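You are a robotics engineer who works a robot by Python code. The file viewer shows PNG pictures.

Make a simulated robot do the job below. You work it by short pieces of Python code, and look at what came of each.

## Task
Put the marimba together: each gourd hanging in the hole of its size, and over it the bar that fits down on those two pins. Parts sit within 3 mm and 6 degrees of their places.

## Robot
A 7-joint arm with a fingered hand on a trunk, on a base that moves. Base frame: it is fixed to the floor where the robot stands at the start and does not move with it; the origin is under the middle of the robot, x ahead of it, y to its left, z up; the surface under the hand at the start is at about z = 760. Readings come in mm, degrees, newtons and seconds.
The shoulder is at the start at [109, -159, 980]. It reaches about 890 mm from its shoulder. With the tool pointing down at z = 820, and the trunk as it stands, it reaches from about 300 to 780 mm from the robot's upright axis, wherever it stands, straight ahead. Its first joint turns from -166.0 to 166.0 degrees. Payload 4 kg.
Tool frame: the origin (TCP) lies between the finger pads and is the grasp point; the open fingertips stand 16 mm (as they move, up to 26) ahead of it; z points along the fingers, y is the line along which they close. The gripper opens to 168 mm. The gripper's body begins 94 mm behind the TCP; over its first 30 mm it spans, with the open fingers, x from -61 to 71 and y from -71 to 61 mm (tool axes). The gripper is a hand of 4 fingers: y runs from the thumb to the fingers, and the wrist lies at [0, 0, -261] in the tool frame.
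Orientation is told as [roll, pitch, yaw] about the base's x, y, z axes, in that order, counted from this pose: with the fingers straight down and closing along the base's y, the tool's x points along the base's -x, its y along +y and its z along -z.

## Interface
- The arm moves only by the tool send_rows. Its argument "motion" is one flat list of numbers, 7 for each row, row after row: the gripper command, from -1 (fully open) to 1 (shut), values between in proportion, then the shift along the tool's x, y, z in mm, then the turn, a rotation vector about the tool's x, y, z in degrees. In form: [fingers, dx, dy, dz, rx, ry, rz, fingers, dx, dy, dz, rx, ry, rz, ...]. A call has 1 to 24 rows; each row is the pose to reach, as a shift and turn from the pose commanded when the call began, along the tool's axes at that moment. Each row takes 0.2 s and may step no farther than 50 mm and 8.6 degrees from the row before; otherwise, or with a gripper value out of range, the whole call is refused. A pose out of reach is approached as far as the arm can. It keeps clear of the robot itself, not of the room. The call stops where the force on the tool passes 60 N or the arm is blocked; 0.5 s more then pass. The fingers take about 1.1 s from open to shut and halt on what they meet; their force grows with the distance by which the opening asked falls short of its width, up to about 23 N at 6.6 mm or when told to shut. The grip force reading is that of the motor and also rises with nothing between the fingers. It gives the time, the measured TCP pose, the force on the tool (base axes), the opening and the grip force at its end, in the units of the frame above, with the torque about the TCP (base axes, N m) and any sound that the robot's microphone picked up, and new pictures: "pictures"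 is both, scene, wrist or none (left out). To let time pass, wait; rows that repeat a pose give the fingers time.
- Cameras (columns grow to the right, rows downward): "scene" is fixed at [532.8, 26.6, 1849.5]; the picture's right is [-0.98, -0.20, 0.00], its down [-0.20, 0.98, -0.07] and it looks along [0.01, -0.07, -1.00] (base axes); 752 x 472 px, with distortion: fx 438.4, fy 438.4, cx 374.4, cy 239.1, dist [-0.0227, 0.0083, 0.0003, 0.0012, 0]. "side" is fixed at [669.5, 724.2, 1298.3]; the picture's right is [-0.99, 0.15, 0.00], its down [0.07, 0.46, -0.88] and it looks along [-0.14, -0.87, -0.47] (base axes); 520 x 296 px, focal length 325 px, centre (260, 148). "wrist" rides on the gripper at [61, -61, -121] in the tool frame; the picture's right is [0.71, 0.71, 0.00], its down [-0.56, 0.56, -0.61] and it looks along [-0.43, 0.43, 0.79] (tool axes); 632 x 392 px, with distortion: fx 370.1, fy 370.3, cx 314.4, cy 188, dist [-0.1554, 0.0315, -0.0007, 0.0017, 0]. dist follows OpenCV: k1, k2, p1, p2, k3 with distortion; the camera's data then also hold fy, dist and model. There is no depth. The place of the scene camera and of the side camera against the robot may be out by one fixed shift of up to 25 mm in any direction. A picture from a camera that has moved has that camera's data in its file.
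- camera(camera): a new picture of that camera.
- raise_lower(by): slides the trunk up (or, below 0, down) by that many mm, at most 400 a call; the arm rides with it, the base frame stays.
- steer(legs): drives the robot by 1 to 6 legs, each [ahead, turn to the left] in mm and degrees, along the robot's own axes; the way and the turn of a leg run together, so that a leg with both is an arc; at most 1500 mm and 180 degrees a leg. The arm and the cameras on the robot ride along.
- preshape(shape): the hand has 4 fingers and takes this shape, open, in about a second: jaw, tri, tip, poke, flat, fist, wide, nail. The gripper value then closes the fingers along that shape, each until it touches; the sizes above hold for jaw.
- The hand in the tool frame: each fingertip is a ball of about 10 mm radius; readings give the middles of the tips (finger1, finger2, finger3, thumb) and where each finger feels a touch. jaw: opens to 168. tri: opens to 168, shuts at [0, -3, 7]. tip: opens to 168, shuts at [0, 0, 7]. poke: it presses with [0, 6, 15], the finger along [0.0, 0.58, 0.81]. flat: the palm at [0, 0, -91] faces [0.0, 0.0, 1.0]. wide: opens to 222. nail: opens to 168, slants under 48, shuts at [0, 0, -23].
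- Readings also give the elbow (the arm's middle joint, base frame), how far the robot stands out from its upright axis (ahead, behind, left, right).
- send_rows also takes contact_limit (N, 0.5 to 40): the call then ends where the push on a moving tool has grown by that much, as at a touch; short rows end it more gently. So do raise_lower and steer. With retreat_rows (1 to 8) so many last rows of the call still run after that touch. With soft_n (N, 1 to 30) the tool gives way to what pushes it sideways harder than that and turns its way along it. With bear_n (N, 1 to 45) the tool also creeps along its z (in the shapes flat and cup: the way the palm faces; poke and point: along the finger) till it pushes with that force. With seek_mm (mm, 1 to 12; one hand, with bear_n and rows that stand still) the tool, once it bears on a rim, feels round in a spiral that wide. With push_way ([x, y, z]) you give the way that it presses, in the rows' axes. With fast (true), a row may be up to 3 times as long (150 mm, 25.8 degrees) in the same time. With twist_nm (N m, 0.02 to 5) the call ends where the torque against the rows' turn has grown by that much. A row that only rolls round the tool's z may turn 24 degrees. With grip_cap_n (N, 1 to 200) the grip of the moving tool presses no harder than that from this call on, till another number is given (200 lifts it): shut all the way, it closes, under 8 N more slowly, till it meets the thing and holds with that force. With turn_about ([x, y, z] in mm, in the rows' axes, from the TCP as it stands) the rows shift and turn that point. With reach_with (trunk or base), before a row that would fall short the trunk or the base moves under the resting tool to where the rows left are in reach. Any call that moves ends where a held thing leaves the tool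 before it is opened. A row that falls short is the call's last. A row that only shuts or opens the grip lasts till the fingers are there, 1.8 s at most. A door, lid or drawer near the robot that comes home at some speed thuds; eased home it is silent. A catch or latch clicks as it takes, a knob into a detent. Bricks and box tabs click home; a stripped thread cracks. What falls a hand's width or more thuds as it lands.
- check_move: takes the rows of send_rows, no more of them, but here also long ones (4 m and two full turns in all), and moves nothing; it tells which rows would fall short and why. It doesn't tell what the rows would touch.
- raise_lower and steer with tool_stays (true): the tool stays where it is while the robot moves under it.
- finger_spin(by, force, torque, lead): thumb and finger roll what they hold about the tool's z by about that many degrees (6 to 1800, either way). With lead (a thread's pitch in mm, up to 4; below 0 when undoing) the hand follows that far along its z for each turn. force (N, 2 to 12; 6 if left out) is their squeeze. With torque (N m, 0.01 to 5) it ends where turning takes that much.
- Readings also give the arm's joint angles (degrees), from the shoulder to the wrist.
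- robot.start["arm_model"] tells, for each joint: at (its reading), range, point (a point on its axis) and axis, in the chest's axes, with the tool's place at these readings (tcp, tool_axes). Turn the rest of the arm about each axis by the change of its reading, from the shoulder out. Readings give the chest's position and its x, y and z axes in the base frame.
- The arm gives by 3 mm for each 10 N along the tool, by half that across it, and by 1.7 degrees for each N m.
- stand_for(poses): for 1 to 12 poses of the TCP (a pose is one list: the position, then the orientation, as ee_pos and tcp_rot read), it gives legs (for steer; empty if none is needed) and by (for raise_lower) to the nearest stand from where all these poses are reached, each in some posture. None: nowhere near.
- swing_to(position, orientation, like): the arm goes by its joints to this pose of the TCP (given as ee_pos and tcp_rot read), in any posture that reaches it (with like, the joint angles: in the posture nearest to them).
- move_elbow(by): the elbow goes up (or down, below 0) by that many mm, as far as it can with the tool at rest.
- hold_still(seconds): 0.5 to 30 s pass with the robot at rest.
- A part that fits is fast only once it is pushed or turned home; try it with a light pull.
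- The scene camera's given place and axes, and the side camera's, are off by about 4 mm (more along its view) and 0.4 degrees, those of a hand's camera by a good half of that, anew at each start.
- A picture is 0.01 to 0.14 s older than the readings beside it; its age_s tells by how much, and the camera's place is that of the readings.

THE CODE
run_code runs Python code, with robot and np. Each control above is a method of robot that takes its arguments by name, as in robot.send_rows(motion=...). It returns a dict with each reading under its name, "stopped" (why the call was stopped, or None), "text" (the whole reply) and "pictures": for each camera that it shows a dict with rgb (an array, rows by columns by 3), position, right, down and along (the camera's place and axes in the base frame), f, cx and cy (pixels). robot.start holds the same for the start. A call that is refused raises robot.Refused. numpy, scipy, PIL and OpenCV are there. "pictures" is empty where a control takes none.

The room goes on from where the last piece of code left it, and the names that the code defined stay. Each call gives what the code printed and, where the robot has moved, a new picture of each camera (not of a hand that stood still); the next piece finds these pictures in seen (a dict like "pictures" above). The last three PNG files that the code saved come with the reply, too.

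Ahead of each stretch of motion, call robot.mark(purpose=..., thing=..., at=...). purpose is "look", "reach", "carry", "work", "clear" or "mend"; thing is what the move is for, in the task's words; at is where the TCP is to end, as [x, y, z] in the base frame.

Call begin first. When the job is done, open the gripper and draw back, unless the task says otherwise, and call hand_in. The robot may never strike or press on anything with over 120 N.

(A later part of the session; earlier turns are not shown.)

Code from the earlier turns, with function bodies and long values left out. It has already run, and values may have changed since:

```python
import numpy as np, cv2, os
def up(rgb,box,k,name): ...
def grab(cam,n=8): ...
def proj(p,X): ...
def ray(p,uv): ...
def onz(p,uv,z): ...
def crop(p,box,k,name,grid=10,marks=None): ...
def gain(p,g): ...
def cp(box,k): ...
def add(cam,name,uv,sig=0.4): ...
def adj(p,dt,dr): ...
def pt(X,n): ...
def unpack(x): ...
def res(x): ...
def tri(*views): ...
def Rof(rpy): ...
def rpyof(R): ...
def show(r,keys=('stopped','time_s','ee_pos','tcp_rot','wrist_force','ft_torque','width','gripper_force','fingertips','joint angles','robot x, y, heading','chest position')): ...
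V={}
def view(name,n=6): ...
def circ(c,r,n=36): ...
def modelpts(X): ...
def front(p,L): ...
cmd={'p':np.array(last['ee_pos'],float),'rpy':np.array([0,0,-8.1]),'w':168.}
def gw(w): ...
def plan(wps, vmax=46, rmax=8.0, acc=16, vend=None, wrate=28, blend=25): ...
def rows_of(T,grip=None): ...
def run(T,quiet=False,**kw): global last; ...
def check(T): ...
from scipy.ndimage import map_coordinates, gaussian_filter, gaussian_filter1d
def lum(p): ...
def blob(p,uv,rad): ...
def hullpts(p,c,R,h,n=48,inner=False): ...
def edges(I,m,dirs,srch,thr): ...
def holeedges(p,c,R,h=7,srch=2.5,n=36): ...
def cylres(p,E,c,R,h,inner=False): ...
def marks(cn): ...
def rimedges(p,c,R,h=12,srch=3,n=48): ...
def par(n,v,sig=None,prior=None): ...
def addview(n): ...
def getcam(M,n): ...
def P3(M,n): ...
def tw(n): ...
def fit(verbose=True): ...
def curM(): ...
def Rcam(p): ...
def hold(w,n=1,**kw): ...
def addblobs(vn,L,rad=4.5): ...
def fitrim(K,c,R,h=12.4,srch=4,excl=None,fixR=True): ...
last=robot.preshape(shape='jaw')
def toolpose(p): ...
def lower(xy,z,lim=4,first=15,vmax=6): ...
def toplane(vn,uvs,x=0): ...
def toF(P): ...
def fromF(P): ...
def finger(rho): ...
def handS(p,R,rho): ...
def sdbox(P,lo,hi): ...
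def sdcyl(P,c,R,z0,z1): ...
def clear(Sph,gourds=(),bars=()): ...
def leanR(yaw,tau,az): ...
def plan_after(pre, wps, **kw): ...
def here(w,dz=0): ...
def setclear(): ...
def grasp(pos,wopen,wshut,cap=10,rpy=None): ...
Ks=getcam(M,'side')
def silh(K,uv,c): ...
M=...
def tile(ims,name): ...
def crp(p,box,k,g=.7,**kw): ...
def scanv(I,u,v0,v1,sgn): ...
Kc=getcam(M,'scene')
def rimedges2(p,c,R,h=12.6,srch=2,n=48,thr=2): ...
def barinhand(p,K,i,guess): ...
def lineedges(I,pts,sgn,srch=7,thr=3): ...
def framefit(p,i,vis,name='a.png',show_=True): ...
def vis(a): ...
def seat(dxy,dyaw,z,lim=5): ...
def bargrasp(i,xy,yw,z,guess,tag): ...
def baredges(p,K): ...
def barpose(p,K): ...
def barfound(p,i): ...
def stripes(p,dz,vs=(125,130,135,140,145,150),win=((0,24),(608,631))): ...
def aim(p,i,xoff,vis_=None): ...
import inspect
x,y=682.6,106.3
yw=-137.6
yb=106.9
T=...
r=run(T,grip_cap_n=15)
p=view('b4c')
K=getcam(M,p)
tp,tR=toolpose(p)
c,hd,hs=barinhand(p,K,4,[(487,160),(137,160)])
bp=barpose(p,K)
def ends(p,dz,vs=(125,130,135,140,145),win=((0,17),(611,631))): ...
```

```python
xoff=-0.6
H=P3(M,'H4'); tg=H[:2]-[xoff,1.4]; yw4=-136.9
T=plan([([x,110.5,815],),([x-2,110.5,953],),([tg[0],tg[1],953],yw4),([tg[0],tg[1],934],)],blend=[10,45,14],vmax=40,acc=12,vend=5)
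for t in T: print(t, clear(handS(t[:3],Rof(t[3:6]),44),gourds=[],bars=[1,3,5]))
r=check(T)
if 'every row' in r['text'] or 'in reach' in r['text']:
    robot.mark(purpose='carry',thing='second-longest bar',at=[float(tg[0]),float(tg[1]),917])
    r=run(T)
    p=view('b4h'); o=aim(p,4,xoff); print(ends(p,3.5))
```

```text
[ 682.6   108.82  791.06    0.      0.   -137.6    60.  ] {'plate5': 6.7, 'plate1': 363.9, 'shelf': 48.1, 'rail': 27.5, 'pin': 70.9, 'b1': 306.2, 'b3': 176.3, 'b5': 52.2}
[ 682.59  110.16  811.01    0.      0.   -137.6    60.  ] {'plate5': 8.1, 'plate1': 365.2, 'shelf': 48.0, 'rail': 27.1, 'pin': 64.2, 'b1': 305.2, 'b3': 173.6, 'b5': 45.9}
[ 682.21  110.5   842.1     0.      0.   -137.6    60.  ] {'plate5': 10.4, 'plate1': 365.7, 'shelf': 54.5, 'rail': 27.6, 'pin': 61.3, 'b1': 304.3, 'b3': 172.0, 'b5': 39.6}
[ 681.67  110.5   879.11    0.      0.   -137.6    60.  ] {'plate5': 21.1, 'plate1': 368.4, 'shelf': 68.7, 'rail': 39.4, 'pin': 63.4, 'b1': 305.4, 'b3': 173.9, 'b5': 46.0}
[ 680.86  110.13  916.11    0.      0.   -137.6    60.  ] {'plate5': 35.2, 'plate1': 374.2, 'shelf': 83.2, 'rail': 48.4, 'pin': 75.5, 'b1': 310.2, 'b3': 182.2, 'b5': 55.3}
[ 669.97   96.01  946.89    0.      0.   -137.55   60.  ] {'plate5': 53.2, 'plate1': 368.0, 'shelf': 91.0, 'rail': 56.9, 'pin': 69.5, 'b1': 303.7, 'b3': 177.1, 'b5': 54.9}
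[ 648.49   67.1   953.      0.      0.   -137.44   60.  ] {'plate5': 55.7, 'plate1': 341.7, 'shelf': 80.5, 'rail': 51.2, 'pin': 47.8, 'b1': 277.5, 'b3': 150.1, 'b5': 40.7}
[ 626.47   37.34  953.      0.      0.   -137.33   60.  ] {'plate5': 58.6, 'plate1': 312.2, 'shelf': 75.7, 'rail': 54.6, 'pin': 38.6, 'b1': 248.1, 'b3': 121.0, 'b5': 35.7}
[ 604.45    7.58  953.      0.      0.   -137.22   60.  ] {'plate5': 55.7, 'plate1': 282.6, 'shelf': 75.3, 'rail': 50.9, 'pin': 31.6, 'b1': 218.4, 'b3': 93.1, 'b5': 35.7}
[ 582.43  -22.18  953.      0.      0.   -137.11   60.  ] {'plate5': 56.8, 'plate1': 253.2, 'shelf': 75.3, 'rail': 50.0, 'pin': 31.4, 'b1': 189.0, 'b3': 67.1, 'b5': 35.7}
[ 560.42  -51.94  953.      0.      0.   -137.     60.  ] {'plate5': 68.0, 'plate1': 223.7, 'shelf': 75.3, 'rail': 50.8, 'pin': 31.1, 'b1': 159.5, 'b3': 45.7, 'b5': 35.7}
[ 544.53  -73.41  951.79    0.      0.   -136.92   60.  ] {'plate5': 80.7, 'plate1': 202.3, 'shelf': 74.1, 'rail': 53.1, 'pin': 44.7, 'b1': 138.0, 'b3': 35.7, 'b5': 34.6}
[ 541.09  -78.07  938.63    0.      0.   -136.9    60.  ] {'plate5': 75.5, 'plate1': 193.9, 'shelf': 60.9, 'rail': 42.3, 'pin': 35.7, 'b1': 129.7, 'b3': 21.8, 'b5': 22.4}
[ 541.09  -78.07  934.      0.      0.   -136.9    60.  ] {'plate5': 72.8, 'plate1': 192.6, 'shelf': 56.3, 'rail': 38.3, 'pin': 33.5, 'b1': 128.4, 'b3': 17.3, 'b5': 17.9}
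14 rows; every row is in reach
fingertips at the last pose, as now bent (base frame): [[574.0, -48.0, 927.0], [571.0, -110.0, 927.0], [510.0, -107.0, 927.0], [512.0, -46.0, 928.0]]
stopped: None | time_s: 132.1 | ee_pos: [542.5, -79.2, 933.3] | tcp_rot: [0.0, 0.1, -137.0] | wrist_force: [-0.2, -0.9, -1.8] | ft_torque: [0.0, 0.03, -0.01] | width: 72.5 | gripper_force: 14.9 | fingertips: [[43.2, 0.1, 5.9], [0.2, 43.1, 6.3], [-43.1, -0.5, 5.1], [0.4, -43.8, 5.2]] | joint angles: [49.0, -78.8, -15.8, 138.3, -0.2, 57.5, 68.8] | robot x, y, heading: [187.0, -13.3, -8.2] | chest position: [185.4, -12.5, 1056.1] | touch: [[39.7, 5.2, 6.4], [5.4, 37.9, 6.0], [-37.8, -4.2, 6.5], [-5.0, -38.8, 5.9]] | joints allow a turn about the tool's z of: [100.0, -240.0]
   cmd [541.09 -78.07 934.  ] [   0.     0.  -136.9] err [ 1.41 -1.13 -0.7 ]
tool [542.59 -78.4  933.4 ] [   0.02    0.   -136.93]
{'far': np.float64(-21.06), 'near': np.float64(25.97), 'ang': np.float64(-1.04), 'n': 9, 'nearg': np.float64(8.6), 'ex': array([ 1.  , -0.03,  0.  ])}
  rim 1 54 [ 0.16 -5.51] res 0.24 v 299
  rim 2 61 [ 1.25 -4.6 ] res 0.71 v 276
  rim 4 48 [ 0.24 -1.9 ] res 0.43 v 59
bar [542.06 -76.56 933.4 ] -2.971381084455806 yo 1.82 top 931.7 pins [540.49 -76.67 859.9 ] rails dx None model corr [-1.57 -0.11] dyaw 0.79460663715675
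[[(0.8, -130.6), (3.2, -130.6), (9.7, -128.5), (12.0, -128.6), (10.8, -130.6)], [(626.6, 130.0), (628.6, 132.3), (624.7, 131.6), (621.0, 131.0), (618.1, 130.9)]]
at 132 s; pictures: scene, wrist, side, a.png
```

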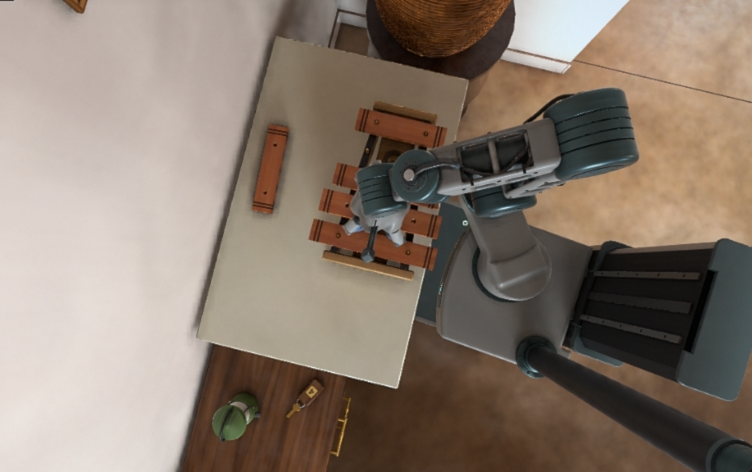

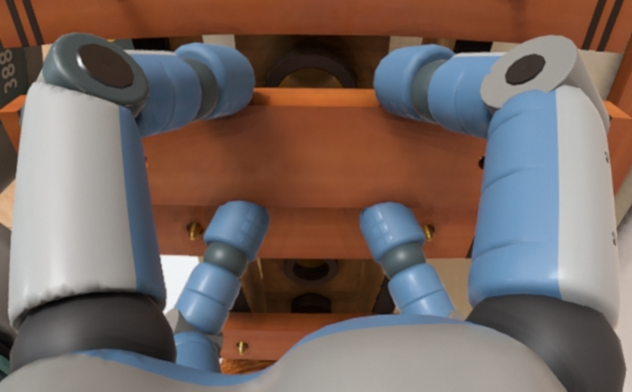

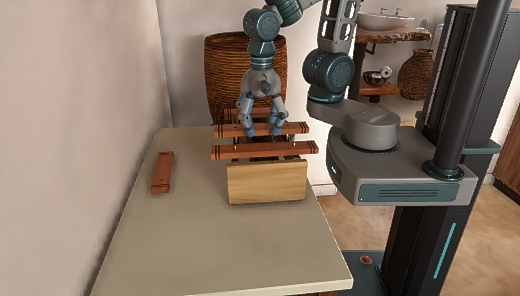

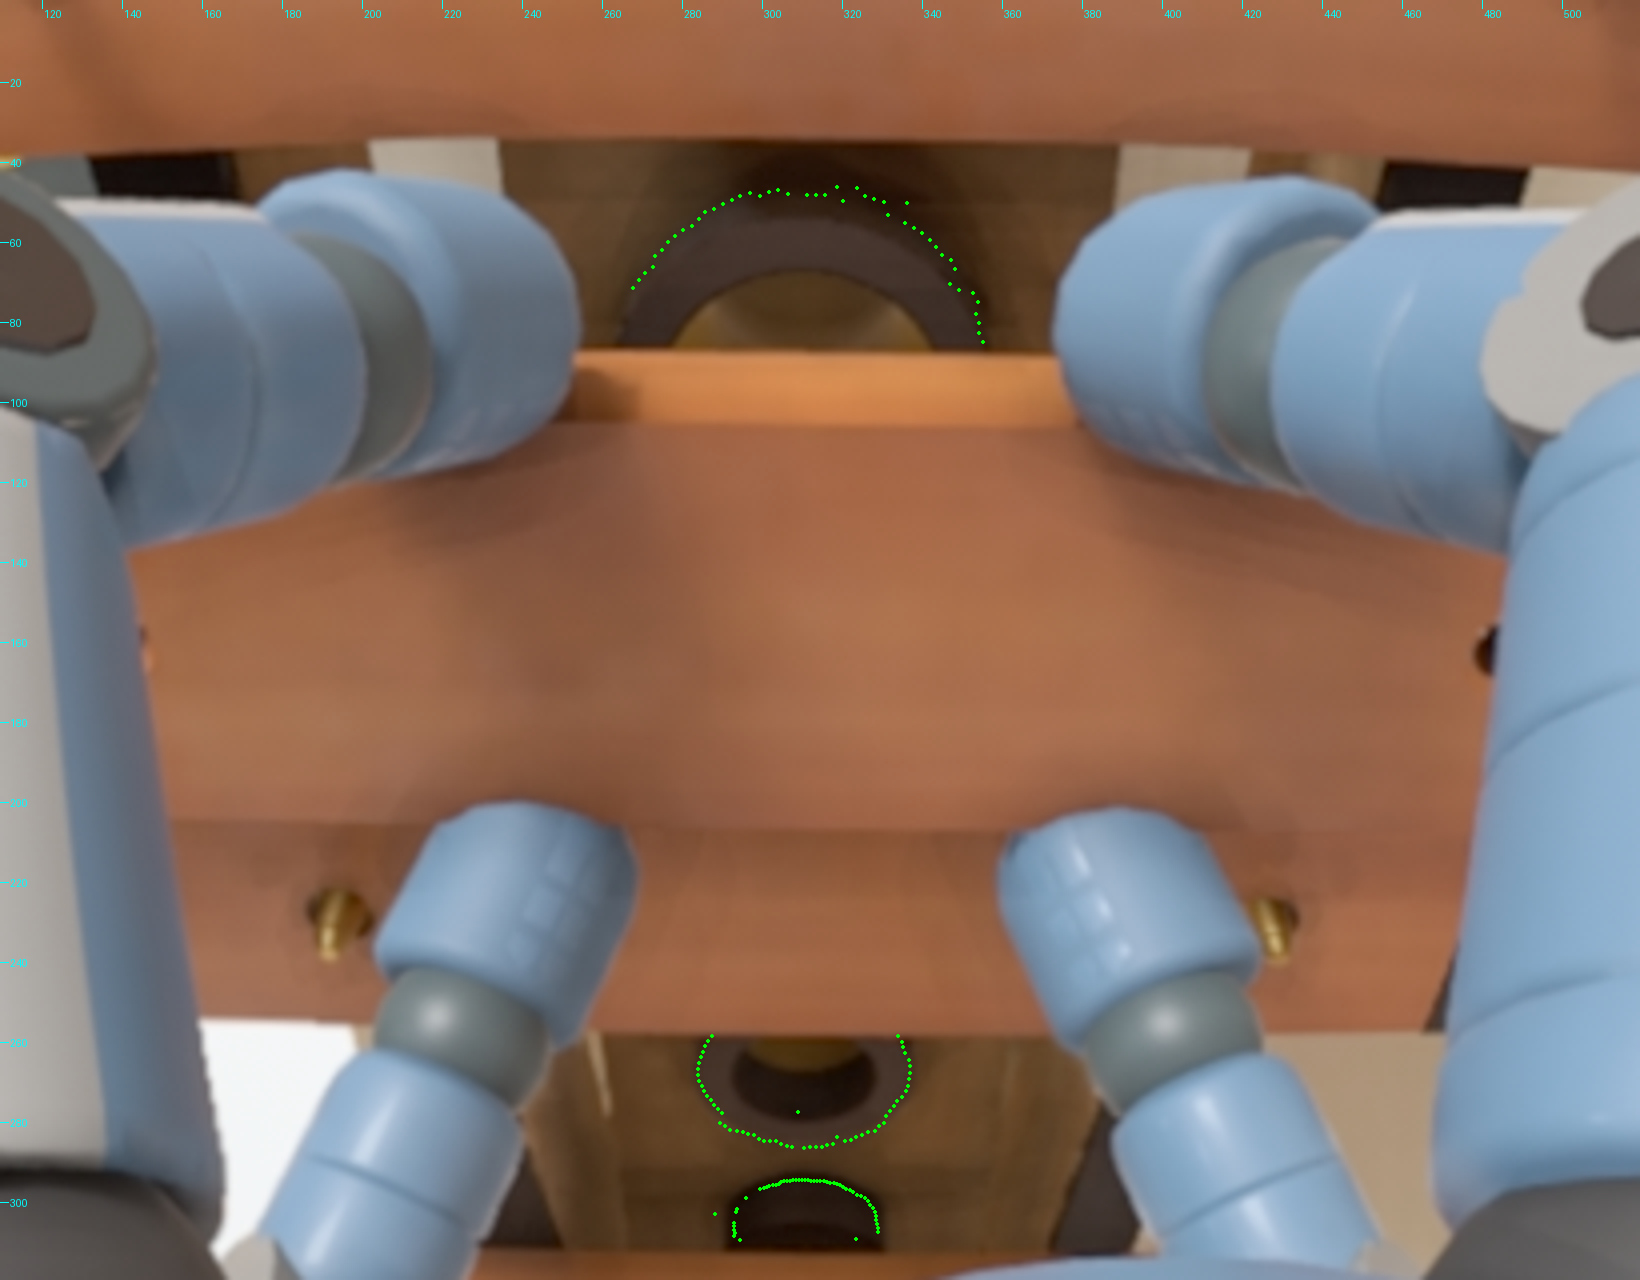

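```python
K=getcam(M,p); tp,tR=toolpose(p); L_=lum(p); R_=p['f32'][...,0]
print('tool F',toF(tp[None]))
for top in (900.7,901.3):
    e5=[(u,scanv(R_,u,28,48,-1)) for u in (150,185,250,280,310,340,370,440,470)]
    e3=[(u,scanv(R_,u,250,264,-1)) for u in (275,285,340,350)]+[(u,scanv(p['f32'][...,2],u,250,262,1)) for u in (170,185,440,455)]
    F5=toF(onz(K,e5,top)); F3=toF(onz(K,e3,top))
    print(top,'b5 edge',np.c_[F5[:,0],F5[:,1]-132.36].round(1).tolist(), np.degrees(np.polyfit(F5[:,0],F5[:,1],1)[0]))
    print('b3 far edge',F3[:,:2].round(1).tolist(), np.degrees(np.polyfit(F3[:,0],F3[:,1],1)[0]))
    print('b3 holes',toF(onz(K,[(194.3,227.5),(426.5,228.7)],top)))
print('pin tips',toF(onz(K,[(191.5,238.5),(429.5,239)],907)))
for (v,a,b_) in ((44,125,140),(44,160,176),(46,447,462),(46,484,500)):
    t=np.arange(a,b_,.1); pr=gaussian_filter1d(map_coordinates(L_,[np.full_like(t,v),t],order=1),8); j=np.abs(np.gradient(pr)).argmax()
    F=toF(onz(K,(t[j],v),885.2))[0]; print('rail edge',round(t[j],1),F, 'dx from centreline',F[0]-np.sign(F[0])*(67+F[1]*5.48/66.18))
# held bar edges
for k in ('b4c','b4h','b5c','b5h','b3h'):
    q=V[k]; Kq=getcam(M,q); tq,tRq=toolpose(q); ex=tRq@np.array([1,1,0])/np.sqrt(2); ey=np.cross([0,0,1],ex)
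    Rq=q['f32'][...,0]
    nb=[(u,scanv(Rq,u,80,95,1)) for u in (275,290,305,320,335,350,365)]; nt=[(u,scanv(Rq,u,98,112,-1)) for u in (275,290,305,320,335,350,365)]
    print(k,np.array(nb)[:,1].round(1),np.array(nt)[:,1].round(1))
crop(gain(p,.7),(160,200,240,260),10,'a.png',grid=10); crop(gain(p,.7),(390,200,470,260),10,'b.png',grid=10)
```

```text
tool F [[  2.17  64.52 933.4 ]]
900.7 b5 edge [[-65.6, -25.1], [-50.4, -25.0], [-23.4, -25.1], [-11.3, -25.2], [0.8, -25.4], [12.9, -25.4], [25.0, -25.2], [54.0, -25.0], [67.0, -25.6]] -0.1524244038753003
b3 far edge [[-20.6, -26.0], [-14.5, -26.1], [19.5, -26.2], [25.6, -26.0], [-87.1, -25.0], [-77.3, -24.9], [82.5, -26.3], [92.4, -26.3]] -0.4314992897351221
b3 holes [[-66.28  -0.76 900.7 ]
 [ 68.49  -0.72 900.7 ]]
901.3 b5 edge [[-65.4, -24.9], [-50.2, -24.8], [-23.3, -25.0], [-11.2, -25.0], [0.8, -25.2], [12.8, -25.2], [24.9, -25.1], [53.8, -24.9], [66.7, -25.5]] -0.1524244038752597
b3 far edge [[-20.5, -25.3], [-14.4, -25.4], [19.4, -25.5], [25.5, -25.3], [-86.8, -24.3], [-77.0, -24.3], [82.2, -25.6], [92.0, -25.6]] -0.4314992897351286
b3 holes [[-66.01  -0.18 901.3 ]
 [ 68.23  -0.14 901.3 ]]
pin tips [[-66.92  -3.44 907.  ]
 [ 69.19  -2.8  907.  ]]
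rail edge 132.6 [-81.72 100.61 885.2 ] dx from centreline -6.392584666875635
rail edge 169.4 [-63.83  99.75 885.2 ] dx from centreline 11.433560565053398
rail edge 454.0 [ 66.6   99.48 885.2 ] dx from centreline -8.638711960747102
rail edge 491.1 [ 84.46 100.5  885.2 ] dx from centreline 9.140089096745754
b4c [87.3 87.6 87.8 87.8 88.  88.1 88.4] [105.2 105.2 105.2 105.3 105.3 105.4 105.8]
b4h [87.2 87.6 87.6 87.9 88.1 88.1 88.5] [105.  105.1 105.4 105.7 105.8 105.9 106.1]
b5c [88.4 88.7 88.9 88.9 88.8 88.8 89.1] [106.4 106.1 106.3 106.4 106.3 106.4 106.6]
b5h [88.1 88.1 88.1 88.  88.2 88.2 88.5] [106.1 105.9 105.9 106.  106.  106.  106.2]
b3h [89.7 89.7 89.6 89.6 89.9 89.9 90.1] [107.8 107.7 107.7 107.7 107.6 107.6 107.9]
at 132 s; pictures: a.png, b.png
```

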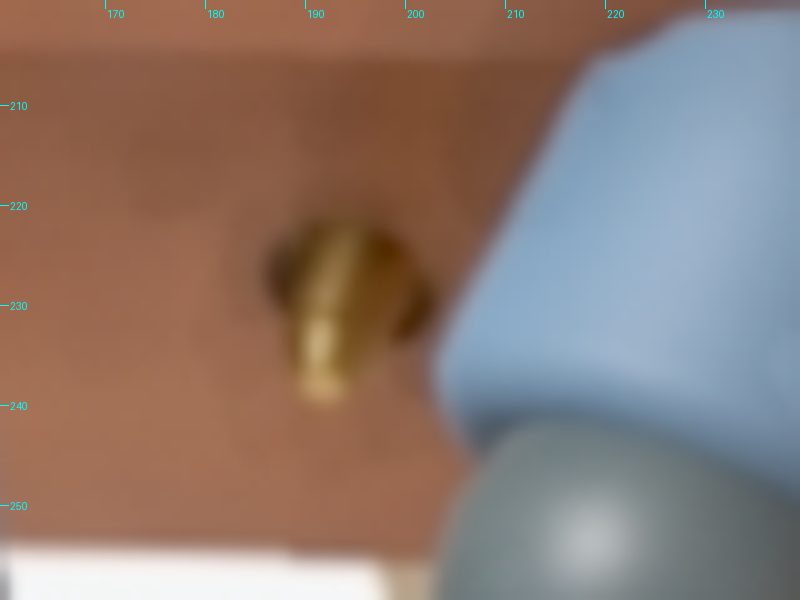

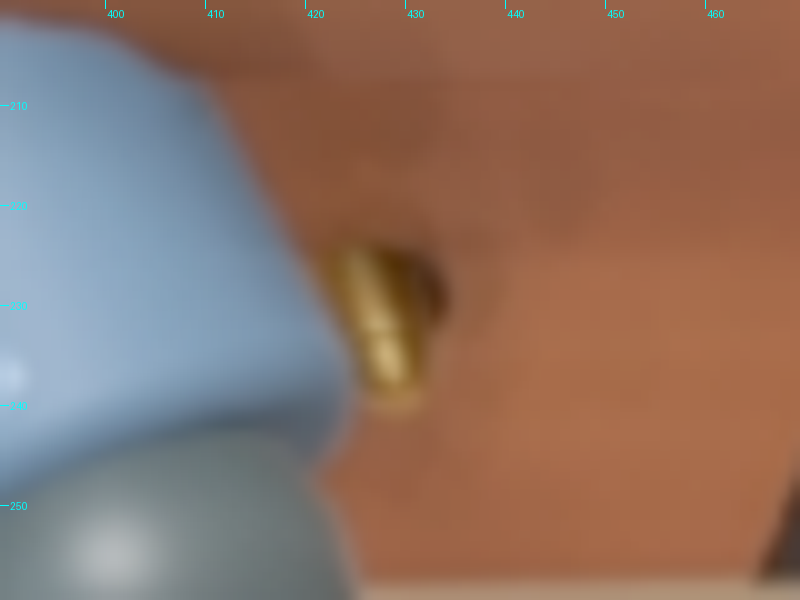

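```python
r=seat(np.array([-0.4,-0.3]),-0.15,905.5,lim=4)
p=view('b4s'); print(toolpose(p)[0], clear(handS(toolpose(p)[0],Rof([0,0,-137]),44),bars=[3,5]))
```

```text
stopped: None | time_s: 134.8 | ee_pos: [542.5, -78.2, 904.3] | tcp_rot: [0.0, 0.0, -137.0] | wrist_force: [0.0, -0.2, -1.8] | ft_torque: [0.0, 0.02, 0.0] | width: 72.6 | gripper_force: 14.9 | fingertips: [[42.6, -0.5, 4.3], [0.2, 43.1, 6.3], [-43.1, -0.5, 5.1], [0.4, -43.8, 5.2]] | joint angles: [54.7, -85.1, -8.6, 138.4, -0.2, 50.2, 69.3] | robot x, y, heading: [187.0, -13.3, -8.2] | chest position: [185.0, -12.2, 1056.4] | touch: [[39.4, 5.6, 5.4], [5.0, 38.7, 6.5], [-37.8, -5.0, 5.5], [-5.1, -38.9, 4.9]] | joints allow a turn about the tool's z of: [100.0, -240.0]
   cmd [540.69 -78.37 905.5 ] [   0.      0.   -137.05] err [ 1.81  0.17 -1.2 ]
[540.46 -78.73 904.26] {'plate5': 60.6, 'plate1': 183.9, 'shelf': 26.6, 'rail': 17.7, 'pin': 23.5, 'b3': -7.3, 'b5': -3.6}
at 135 s; pictures: scene, wrist, side
```

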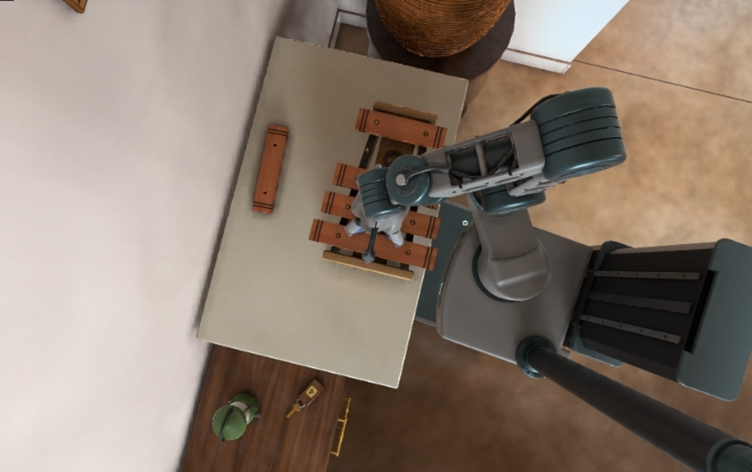

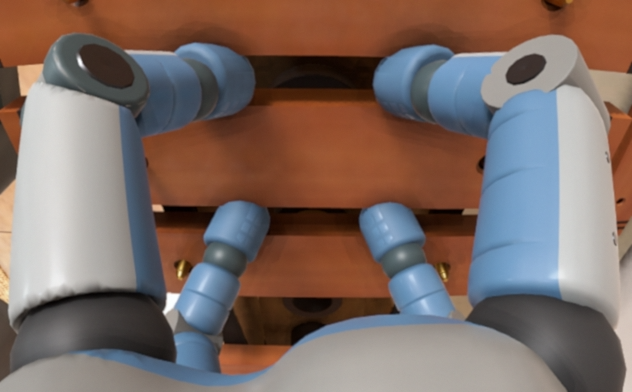

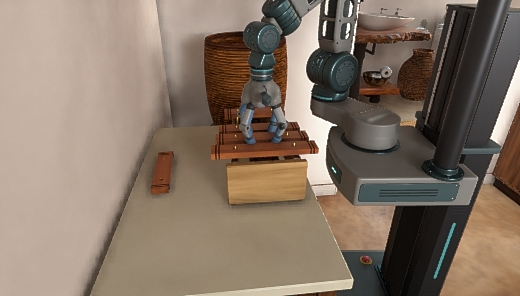

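```python
s=grab('side',6); c=grab('scene',6)
crop(gain(s,.8),(200,100,330,180),9,'a.png',grid=10)
crop(gain(c,.8),(300,150,450,290),8,'b.png',grid=10)
crop(gain(p,.7),(0,0,632,330),2,'c.png',grid=20)
print(proj(Ks,[P3(M,'Ft4'),P3(M,'Nt4')]),proj(Kc,[P3(M,'Ft4'),P3(M,'Nt4')]))
```

```text
[[235.34 134.76]
 [286.88 132.07]] [[347.27 205.98]
 [412.24 221.47]]
at 135 s; pictures: a.png, b.png, c.png
```

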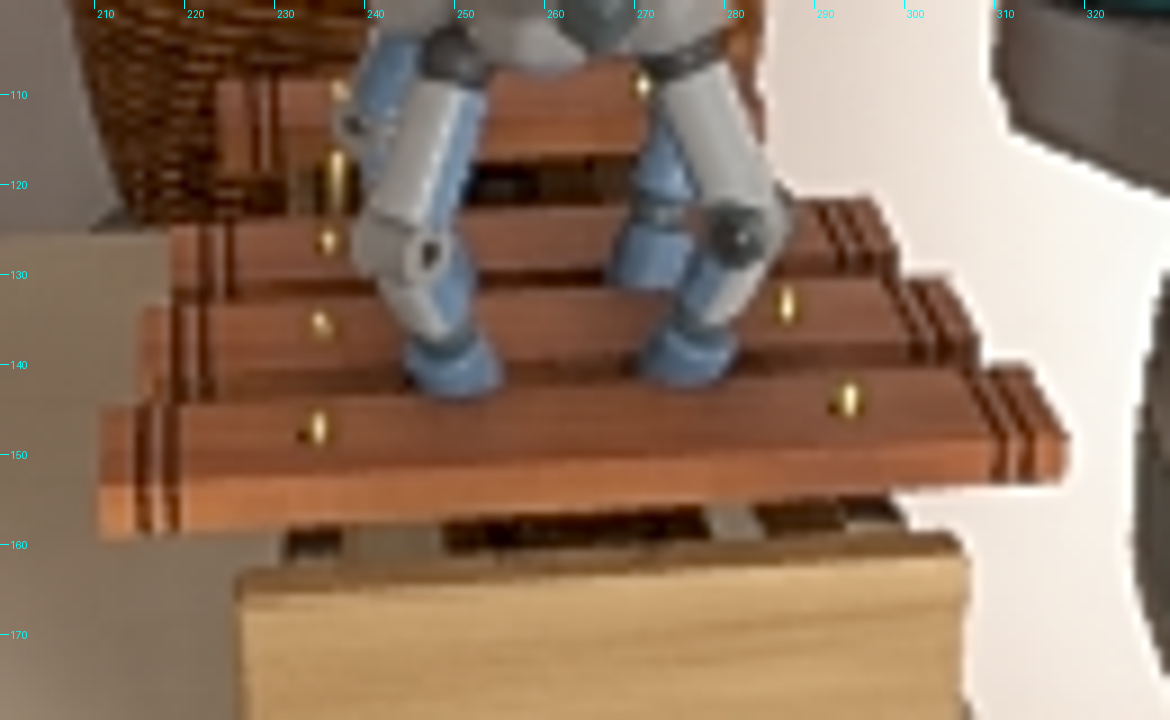

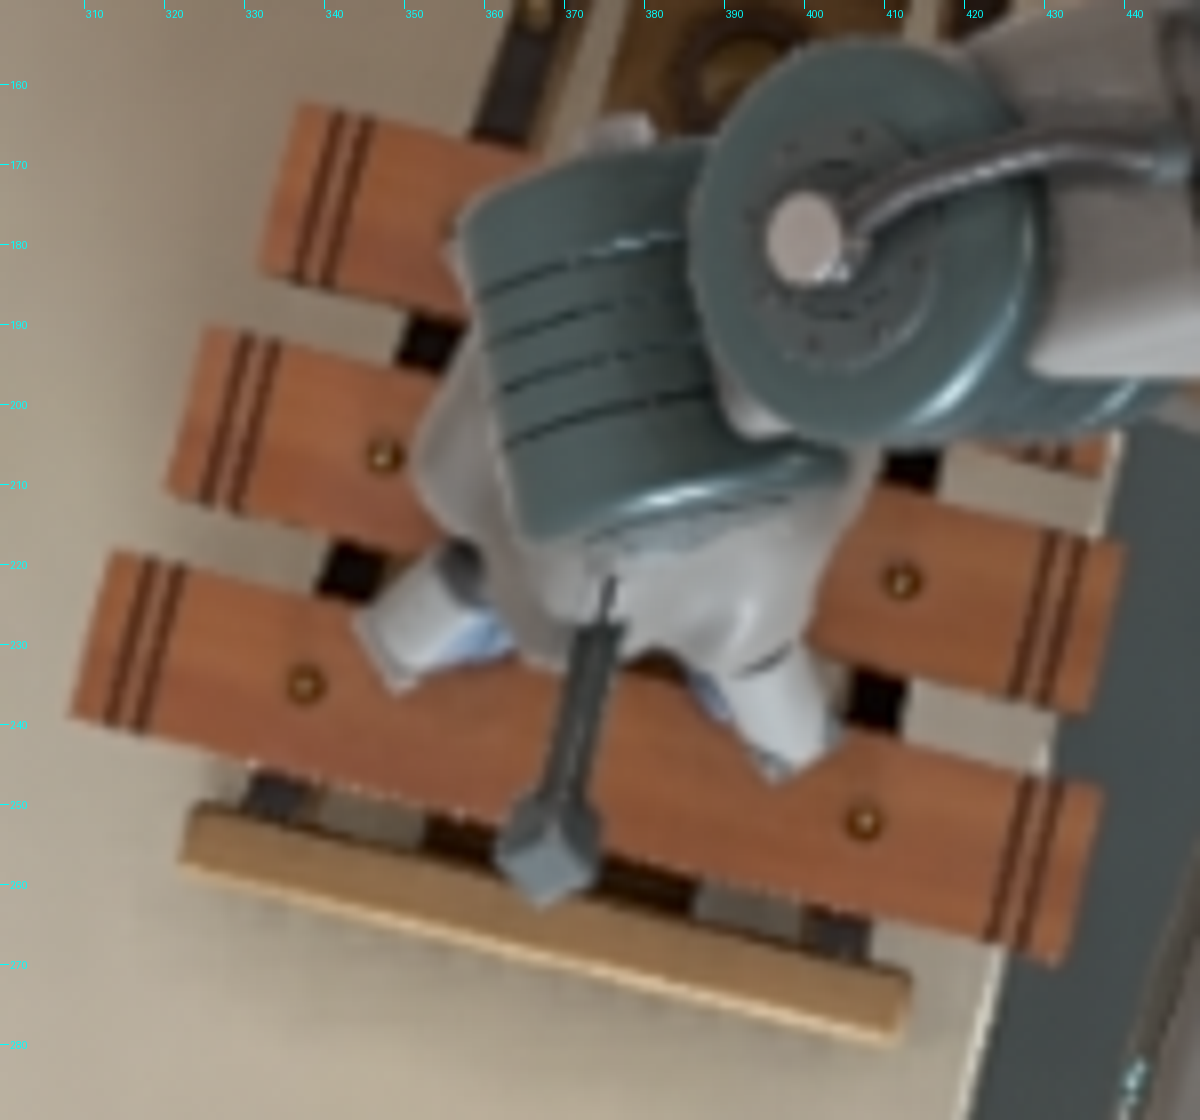

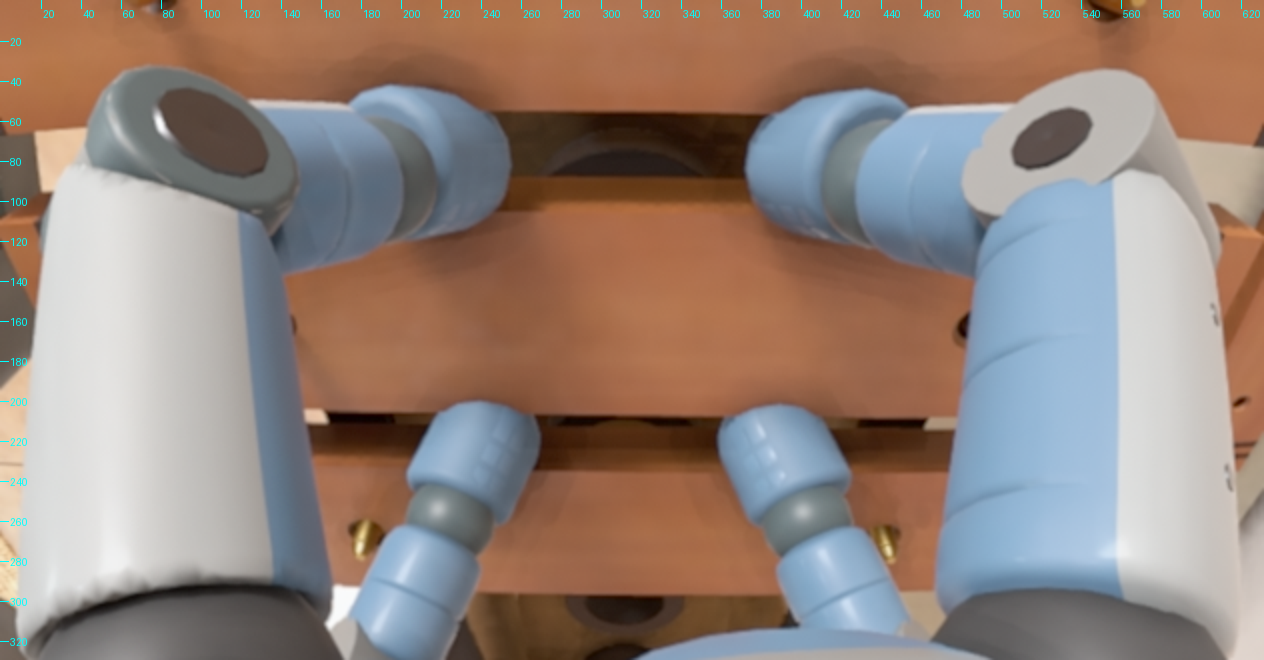

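```python
b=M['b2']; x,y=b[0],b[1]; yw=-135+b[2]+180
p0=cmd['p'].copy()
pre=[here(76.5,0.6),here(78,3.5)]
T=plan_after(pre,[([p0[0],p0[1],950],cmd['rpy'][2],84),([x-25,y+4,945],yw-4,98),([x,y,880],yw,98),([x,y,835],yw,98)],blend=[20,45,20],acc=13)
for t in T: print(t, min(clear(handS(t[:3],Rof(t[3:6]),t[6]/2+8),bars=[1,3,4,5]).items(),key=lambda a:a[1]), 'xmax %.0f'%(lambda S:(S[:,0]+S[:,3]).max())(handS(t[:3],Rof(t[3:6]),t[6]/2+8)))
r=check(T)
if 'every row is in reach' in r['text']:
    robot.mark(purpose='clear',thing='second-longest bar',at=[float(p0[0]),float(p0[1]),940])
    r=run(T[:2]); 
    robot.mark(purpose='reach',thing='second-shortest bar',at=[float(x),float(y),782])
    if not r['stopped']: r=run(T[2:])
    p=view('b2v'); barfound(p,2)
```

```text
[ 540.69  -78.37  906.1     0.      0.   -137.05   76.5 ] ('b3', -8.2) xmax 606
[ 540.69  -78.37  909.      0.      0.   -137.05   78.  ] ('b3', -7.1) xmax 606
[ 540.69  -78.37  919.37    0.      0.   -137.05   79.52] ('b3', 2.3) xmax 606
[ 543.48  -79.08  942.19    0.      0.   -136.13   83.01] ('b3', 24.9) xmax 609
[ 562.52  -83.93  949.59    0.      0.   -129.81   85.14] ('pin', 30.5) xmax 631
[ 586.58  -90.06  949.14    0.      0.   -121.84   86.4 ] ('b3', 31.8) xmax 661
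[ 610.64  -96.19  948.7     0.      0.   -113.86   87.65] ('pin', 25.7) xmax 690
[ 634.71 -102.32  948.25    0.      0.   -105.89   88.91] ('pin', 25.8) xmax 718
[ 658.77 -108.45  947.8     0.      0.    -97.91   90.17] ('pin', 27.9) xmax 745
[ 682.83 -114.58  947.35    0.      0.    -89.94   91.42] ('b3', 30.6) xmax 770
[ 706.9  -120.71  946.9     0.      0.    -81.96   92.68] ('b3', 29.6) xmax 793
[ 730.96 -126.84  946.45    0.      0.    -73.99   93.94] ('b3', 32.0) xmax 815
[ 755.02 -132.97  946.      0.      0.    -66.01   95.19] ('b3', 46.7) xmax 836
[ 779.29 -139.12  944.54    0.      0.    -58.04   96.44] ('b3', 68.6) xmax 856
[ 805.34 -145.39  934.11    0.      0.    -50.06   97.6 ] ('b4', 88.5) xmax 876
[ 827.39 -149.64  896.45    0.      0.    -45.22   98.  ] ('b4', 100.2) xmax 894
[ 833.68 -150.65  863.51    0.      0.    -44.21   98.  ] ('b4', 98.2) xmax 900
[ 833.75 -150.66  842.78    0.      0.    -44.2    98.  ] ('b4', 97.7) xmax 901
[ 833.75 -150.66  835.      0.      0.    -44.2    98.  ] ('b4', 97.7) xmax 901
19 rows; every row is in reach
fingertips at the last pose, as now bent (base frame): [[804.0, -121.0, 829.0], [864.0, -120.0, 828.0], [865.0, -181.0, 828.0], [804.0, -183.0, 829.0]]
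stopped: None | time_s: 135.7 | ee_pos: [540.9, -78.9, 906.6] | tcp_rot: [0.0, 0.0, -137.1] | wrist_force: [-0.9, 0.6, -0.9] | ft_torque: [-0.04, 0.02, -0.02] | width: 77.1 | gripper_force: 0.0 | fingertips: [[45.5, 0.7, 5.8], [0.1, 46.6, 5.8], [-44.9, -0.2, 6.2], [-0.1, -46.6, 5.6]] | joint angles: [54.7, -85.1, -8.9, 138.1, -0.2, 50.9, 69.3] | robot x, y, heading: [187.0, -13.3, -8.2] | chest position: [184.9, -12.2, 1056.4] | touch: [[43.0, 4.0, 6.1], [2.9, 44.0, 7.2], [-43.9, -3.1, 6.5], [-1.6, -45.3, 7.5]] | joints allow a turn about the tool's z of: [100.0, -240.0]
   cmd [540.69 -78.37 909.  ] [   0.      0.   -137.05] err [ 0.21 -0.53 -2.4 ]
stopped: None | time_s: 139.5 | ee_pos: [834.1, -153.2, 834.8] | tcp_rot: [0.1, 0.1, -44.2] | wrist_force: [0.1, -0.8, 0.4] | ft_torque: [-0.01, -0.02, 0.01] | width: 96.5 | gripper_force: 0.1 | fingertips: [[58.2, 0.0, 6.5], [-0.3, 58.6, 6.7], [-58.3, -0.3, 7.4], [0.3, -58.0, 6.4]] | joint angles: [40.9, -48.4, 46.8, 73.7, -0.4, 59.4, -46.1] | robot x, y, heading: [187.0, -13.3, -8.2] | chest position: [185.2, -12.5, 1057.6] | joints allow a turn about the tool's z of: [220.0, -120.0]
   cmd [ 833.75 -150.66  835.  ] [  0.    0.  -44.2] err [ 0.35 -2.54 -0.2 ]
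tool [ 834.63 -151.18  835.07] [  0.2    0.13 -44.18]
[[430.02 103.19]
 [196.92 103.06]] [array([430.26, 103.36]), array([197.18, 103.47])]
centre [ 834.07 -150.5   776.3 ] spacing 123.30894789705823 heading 90.86798134501794 [ 833.75 -150.66  -89.2 ]
at 139 s; pictures: scene, wrist, side, a.png
```

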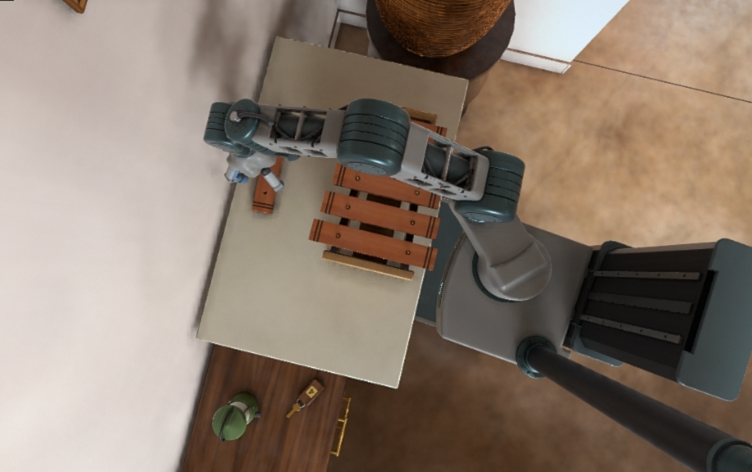

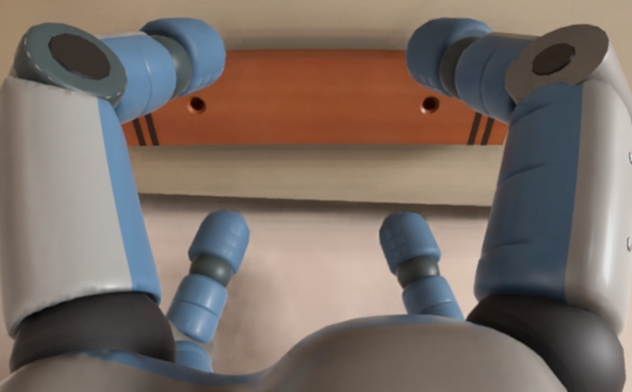

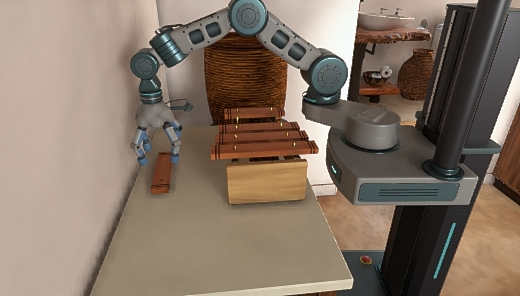

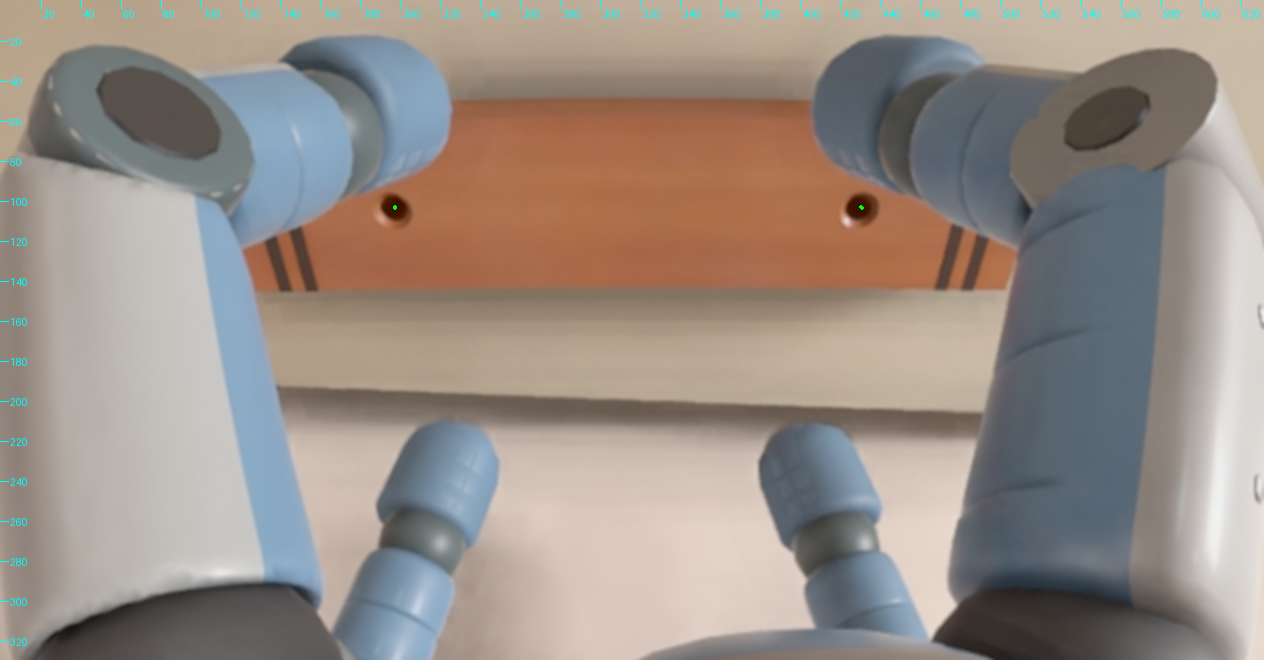

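```python
s=grab('side',6); crop(gain(s,.8),(200,100,330,180),9,'a.png',grid=10)
x,y=833.7,-150.0; yw=-44.15
p=bargrasp(2,(x,y),yw,782.3,[(463,161),(161,161)],'b2')
```

```text
stopped: None | time_s: 142.2 | ee_pos: [834.8, -150.9, 780.6] | tcp_rot: [0.2, 0.1, -44.2] | wrist_force: [-0.9, 0.1, 0.4] | ft_torque: [-0.03, -0.03, 0.03] | width: 96.5 | gripper_force: 0.2 | fingertips: [[58.2, 0.0, 6.5], [-0.3, 58.6, 6.7], [-58.3, -0.3, 7.4], [0.3, -58.0, 6.4]] | joint angles: [41.8, -49.6, 53.4, 73.3, -0.3, 53.4, -45.8] | robot x, y, heading: [187.0, -13.3, -8.2] | chest position: [185.3, -13.2, 1056.6] | joints allow a turn about the tool's z of: [220.0, -120.0]
   cmd [ 833.7 -150.   782.3] [  0.     0.   -44.15] err [ 1.1 -0.9 -1.7]
tool [ 835.3  -150.67  778.93] [  0.18   0.06 -44.35]
open [ 834.15 -150.86  774.78] 90.7911333354695 [array([462.3 , 159.35]), array([162.33, 159.89])] in tool [ 0.69 -0.95  4.15] 135.14162531176208
at 142 s; pictures: scene, wrist, side, a.png, b.png
```

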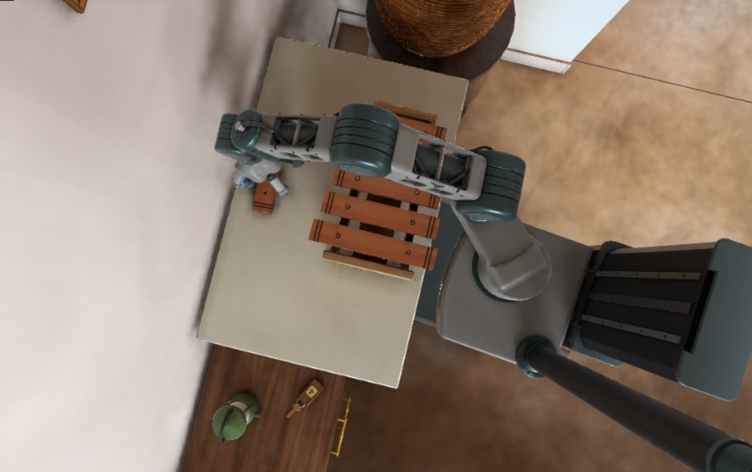

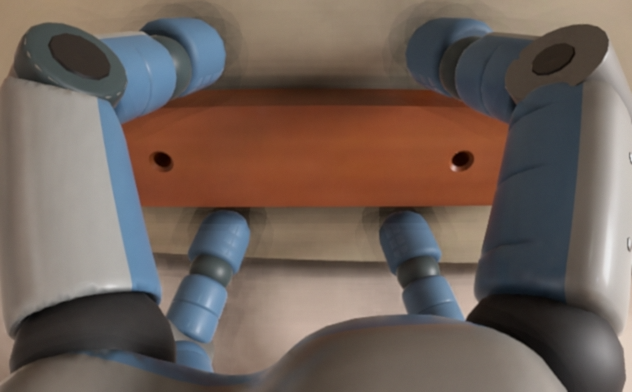

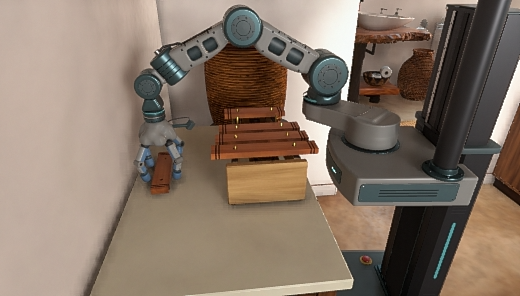

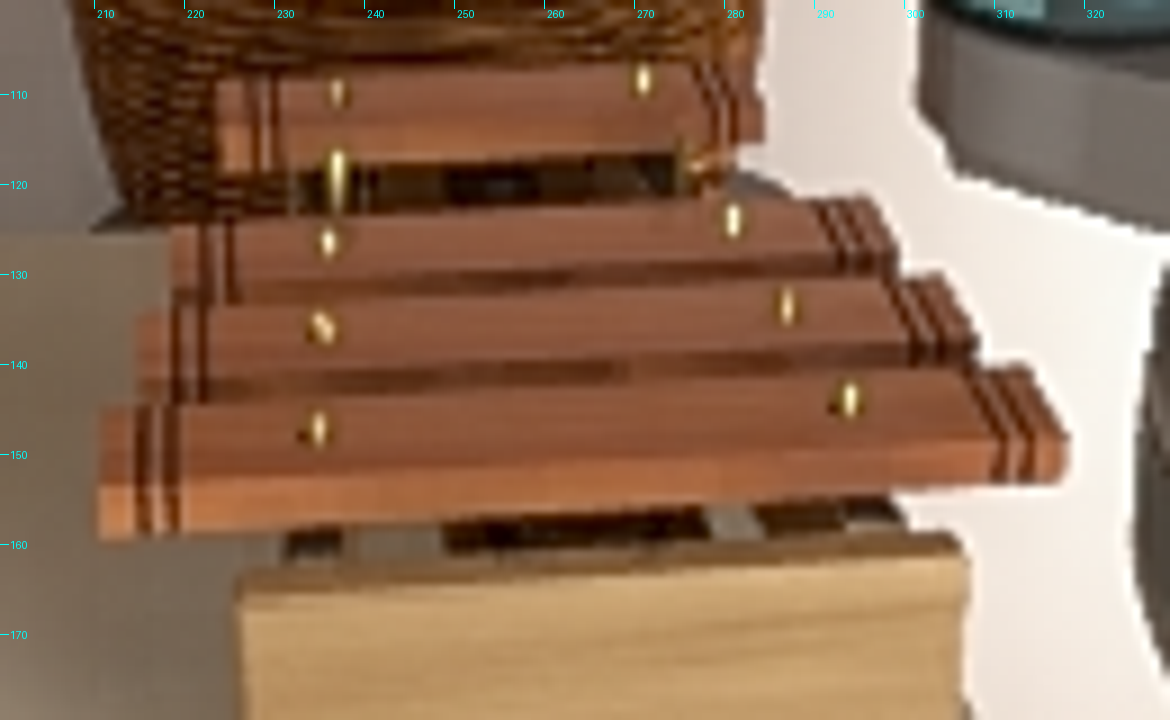

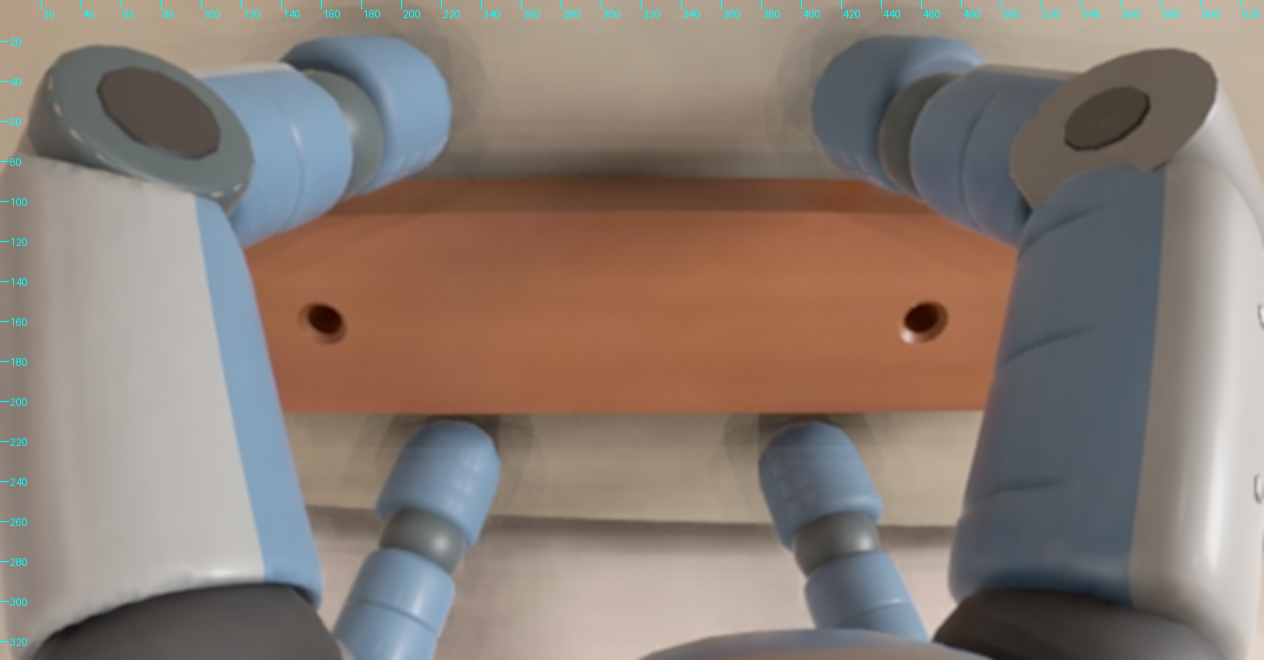

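```python
T=np.array([[x,y,782.9,0,0,yw,w] for w in (80,60,60)])
r=run(T,grip_cap_n=15)
p=view('b2c'); K=getcam(M,p); tp,tR=toolpose(p); print('tool',tp,rpyof(tR))
bp=barpose(p,K); print(bp)
crop(gain(p,.7),(0,0,632,330),2,'b.png',grid=20)
try:
    c,hd,hs=barinhand(p,K,2,[(462,160),(162,160)]); print(c,hd,hs,'in tool',tR.T@(c-tp),hd-rpyof(tR)[2])
    print('xoff',(c-tp)@bp['ex'],'yoff',(c-tp)@np.cross([0,0,1],bp['ex']), 'dz',tp[2]-c[2])
except Exception as e: print(e)
```

```text
stopped: None | time_s: 143.9 | ee_pos: [835.8, -150.2, 781.3] | tcp_rot: [0.2, 0.1, -44.2] | wrist_force: [1.1, 1.3, -0.8] | ft_torque: [0.01, -0.03, 0.02] | width: 70.9 | gripper_force: 14.5 | fingertips: [[43.6, -0.6, 5.9], [0.1, 43.2, 5.9], [-43.2, 0.1, 6.5], [-0.3, -44.2, 6.4]] | joint angles: [41.8, -49.6, 53.3, 73.3, -0.4, 53.4, -45.7] | robot x, y, heading: [187.0, -13.3, -8.2] | chest position: [185.4, -13.2, 1056.6] | mean force: [0.25, 0.62, 0.28] | touch: [[39.2, 5.7, 6.2], [5.6, 37.6, 6.0], [-38.5, -5.1, 5.8], [-5.3, -38.4, 6.6]] | joints allow a turn about the tool's z of: [220.0, -120.0]
   cmd [ 833.7 -150.   782.9] [  0.     0.   -44.15] err [ 2.1 -0.2 -1.6]
tool [ 834.58 -150.46  781.19] [  0.26   0.09 -44.38]
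{'far': np.float64(-20.14), 'near': np.float64(26.55), 'ang': np.float64(-0.07), 'n': 30, 'nearg': np.float64(3.3), 'ex': array([-0.01,  1.  ,  0.  ])}
[ 833.24 -151.13  776.62] 90.61422361079678 [array([460.79, 158.61]), array([161.25, 158.73])] in tool [ 0.48 -1.43  4.56] 134.99093991016173
xoff -0.6542054079380947 yoff 1.342841314832738 dz 4.568649409921818
at 144 s; pictures: scene, wrist, side, b.png
```

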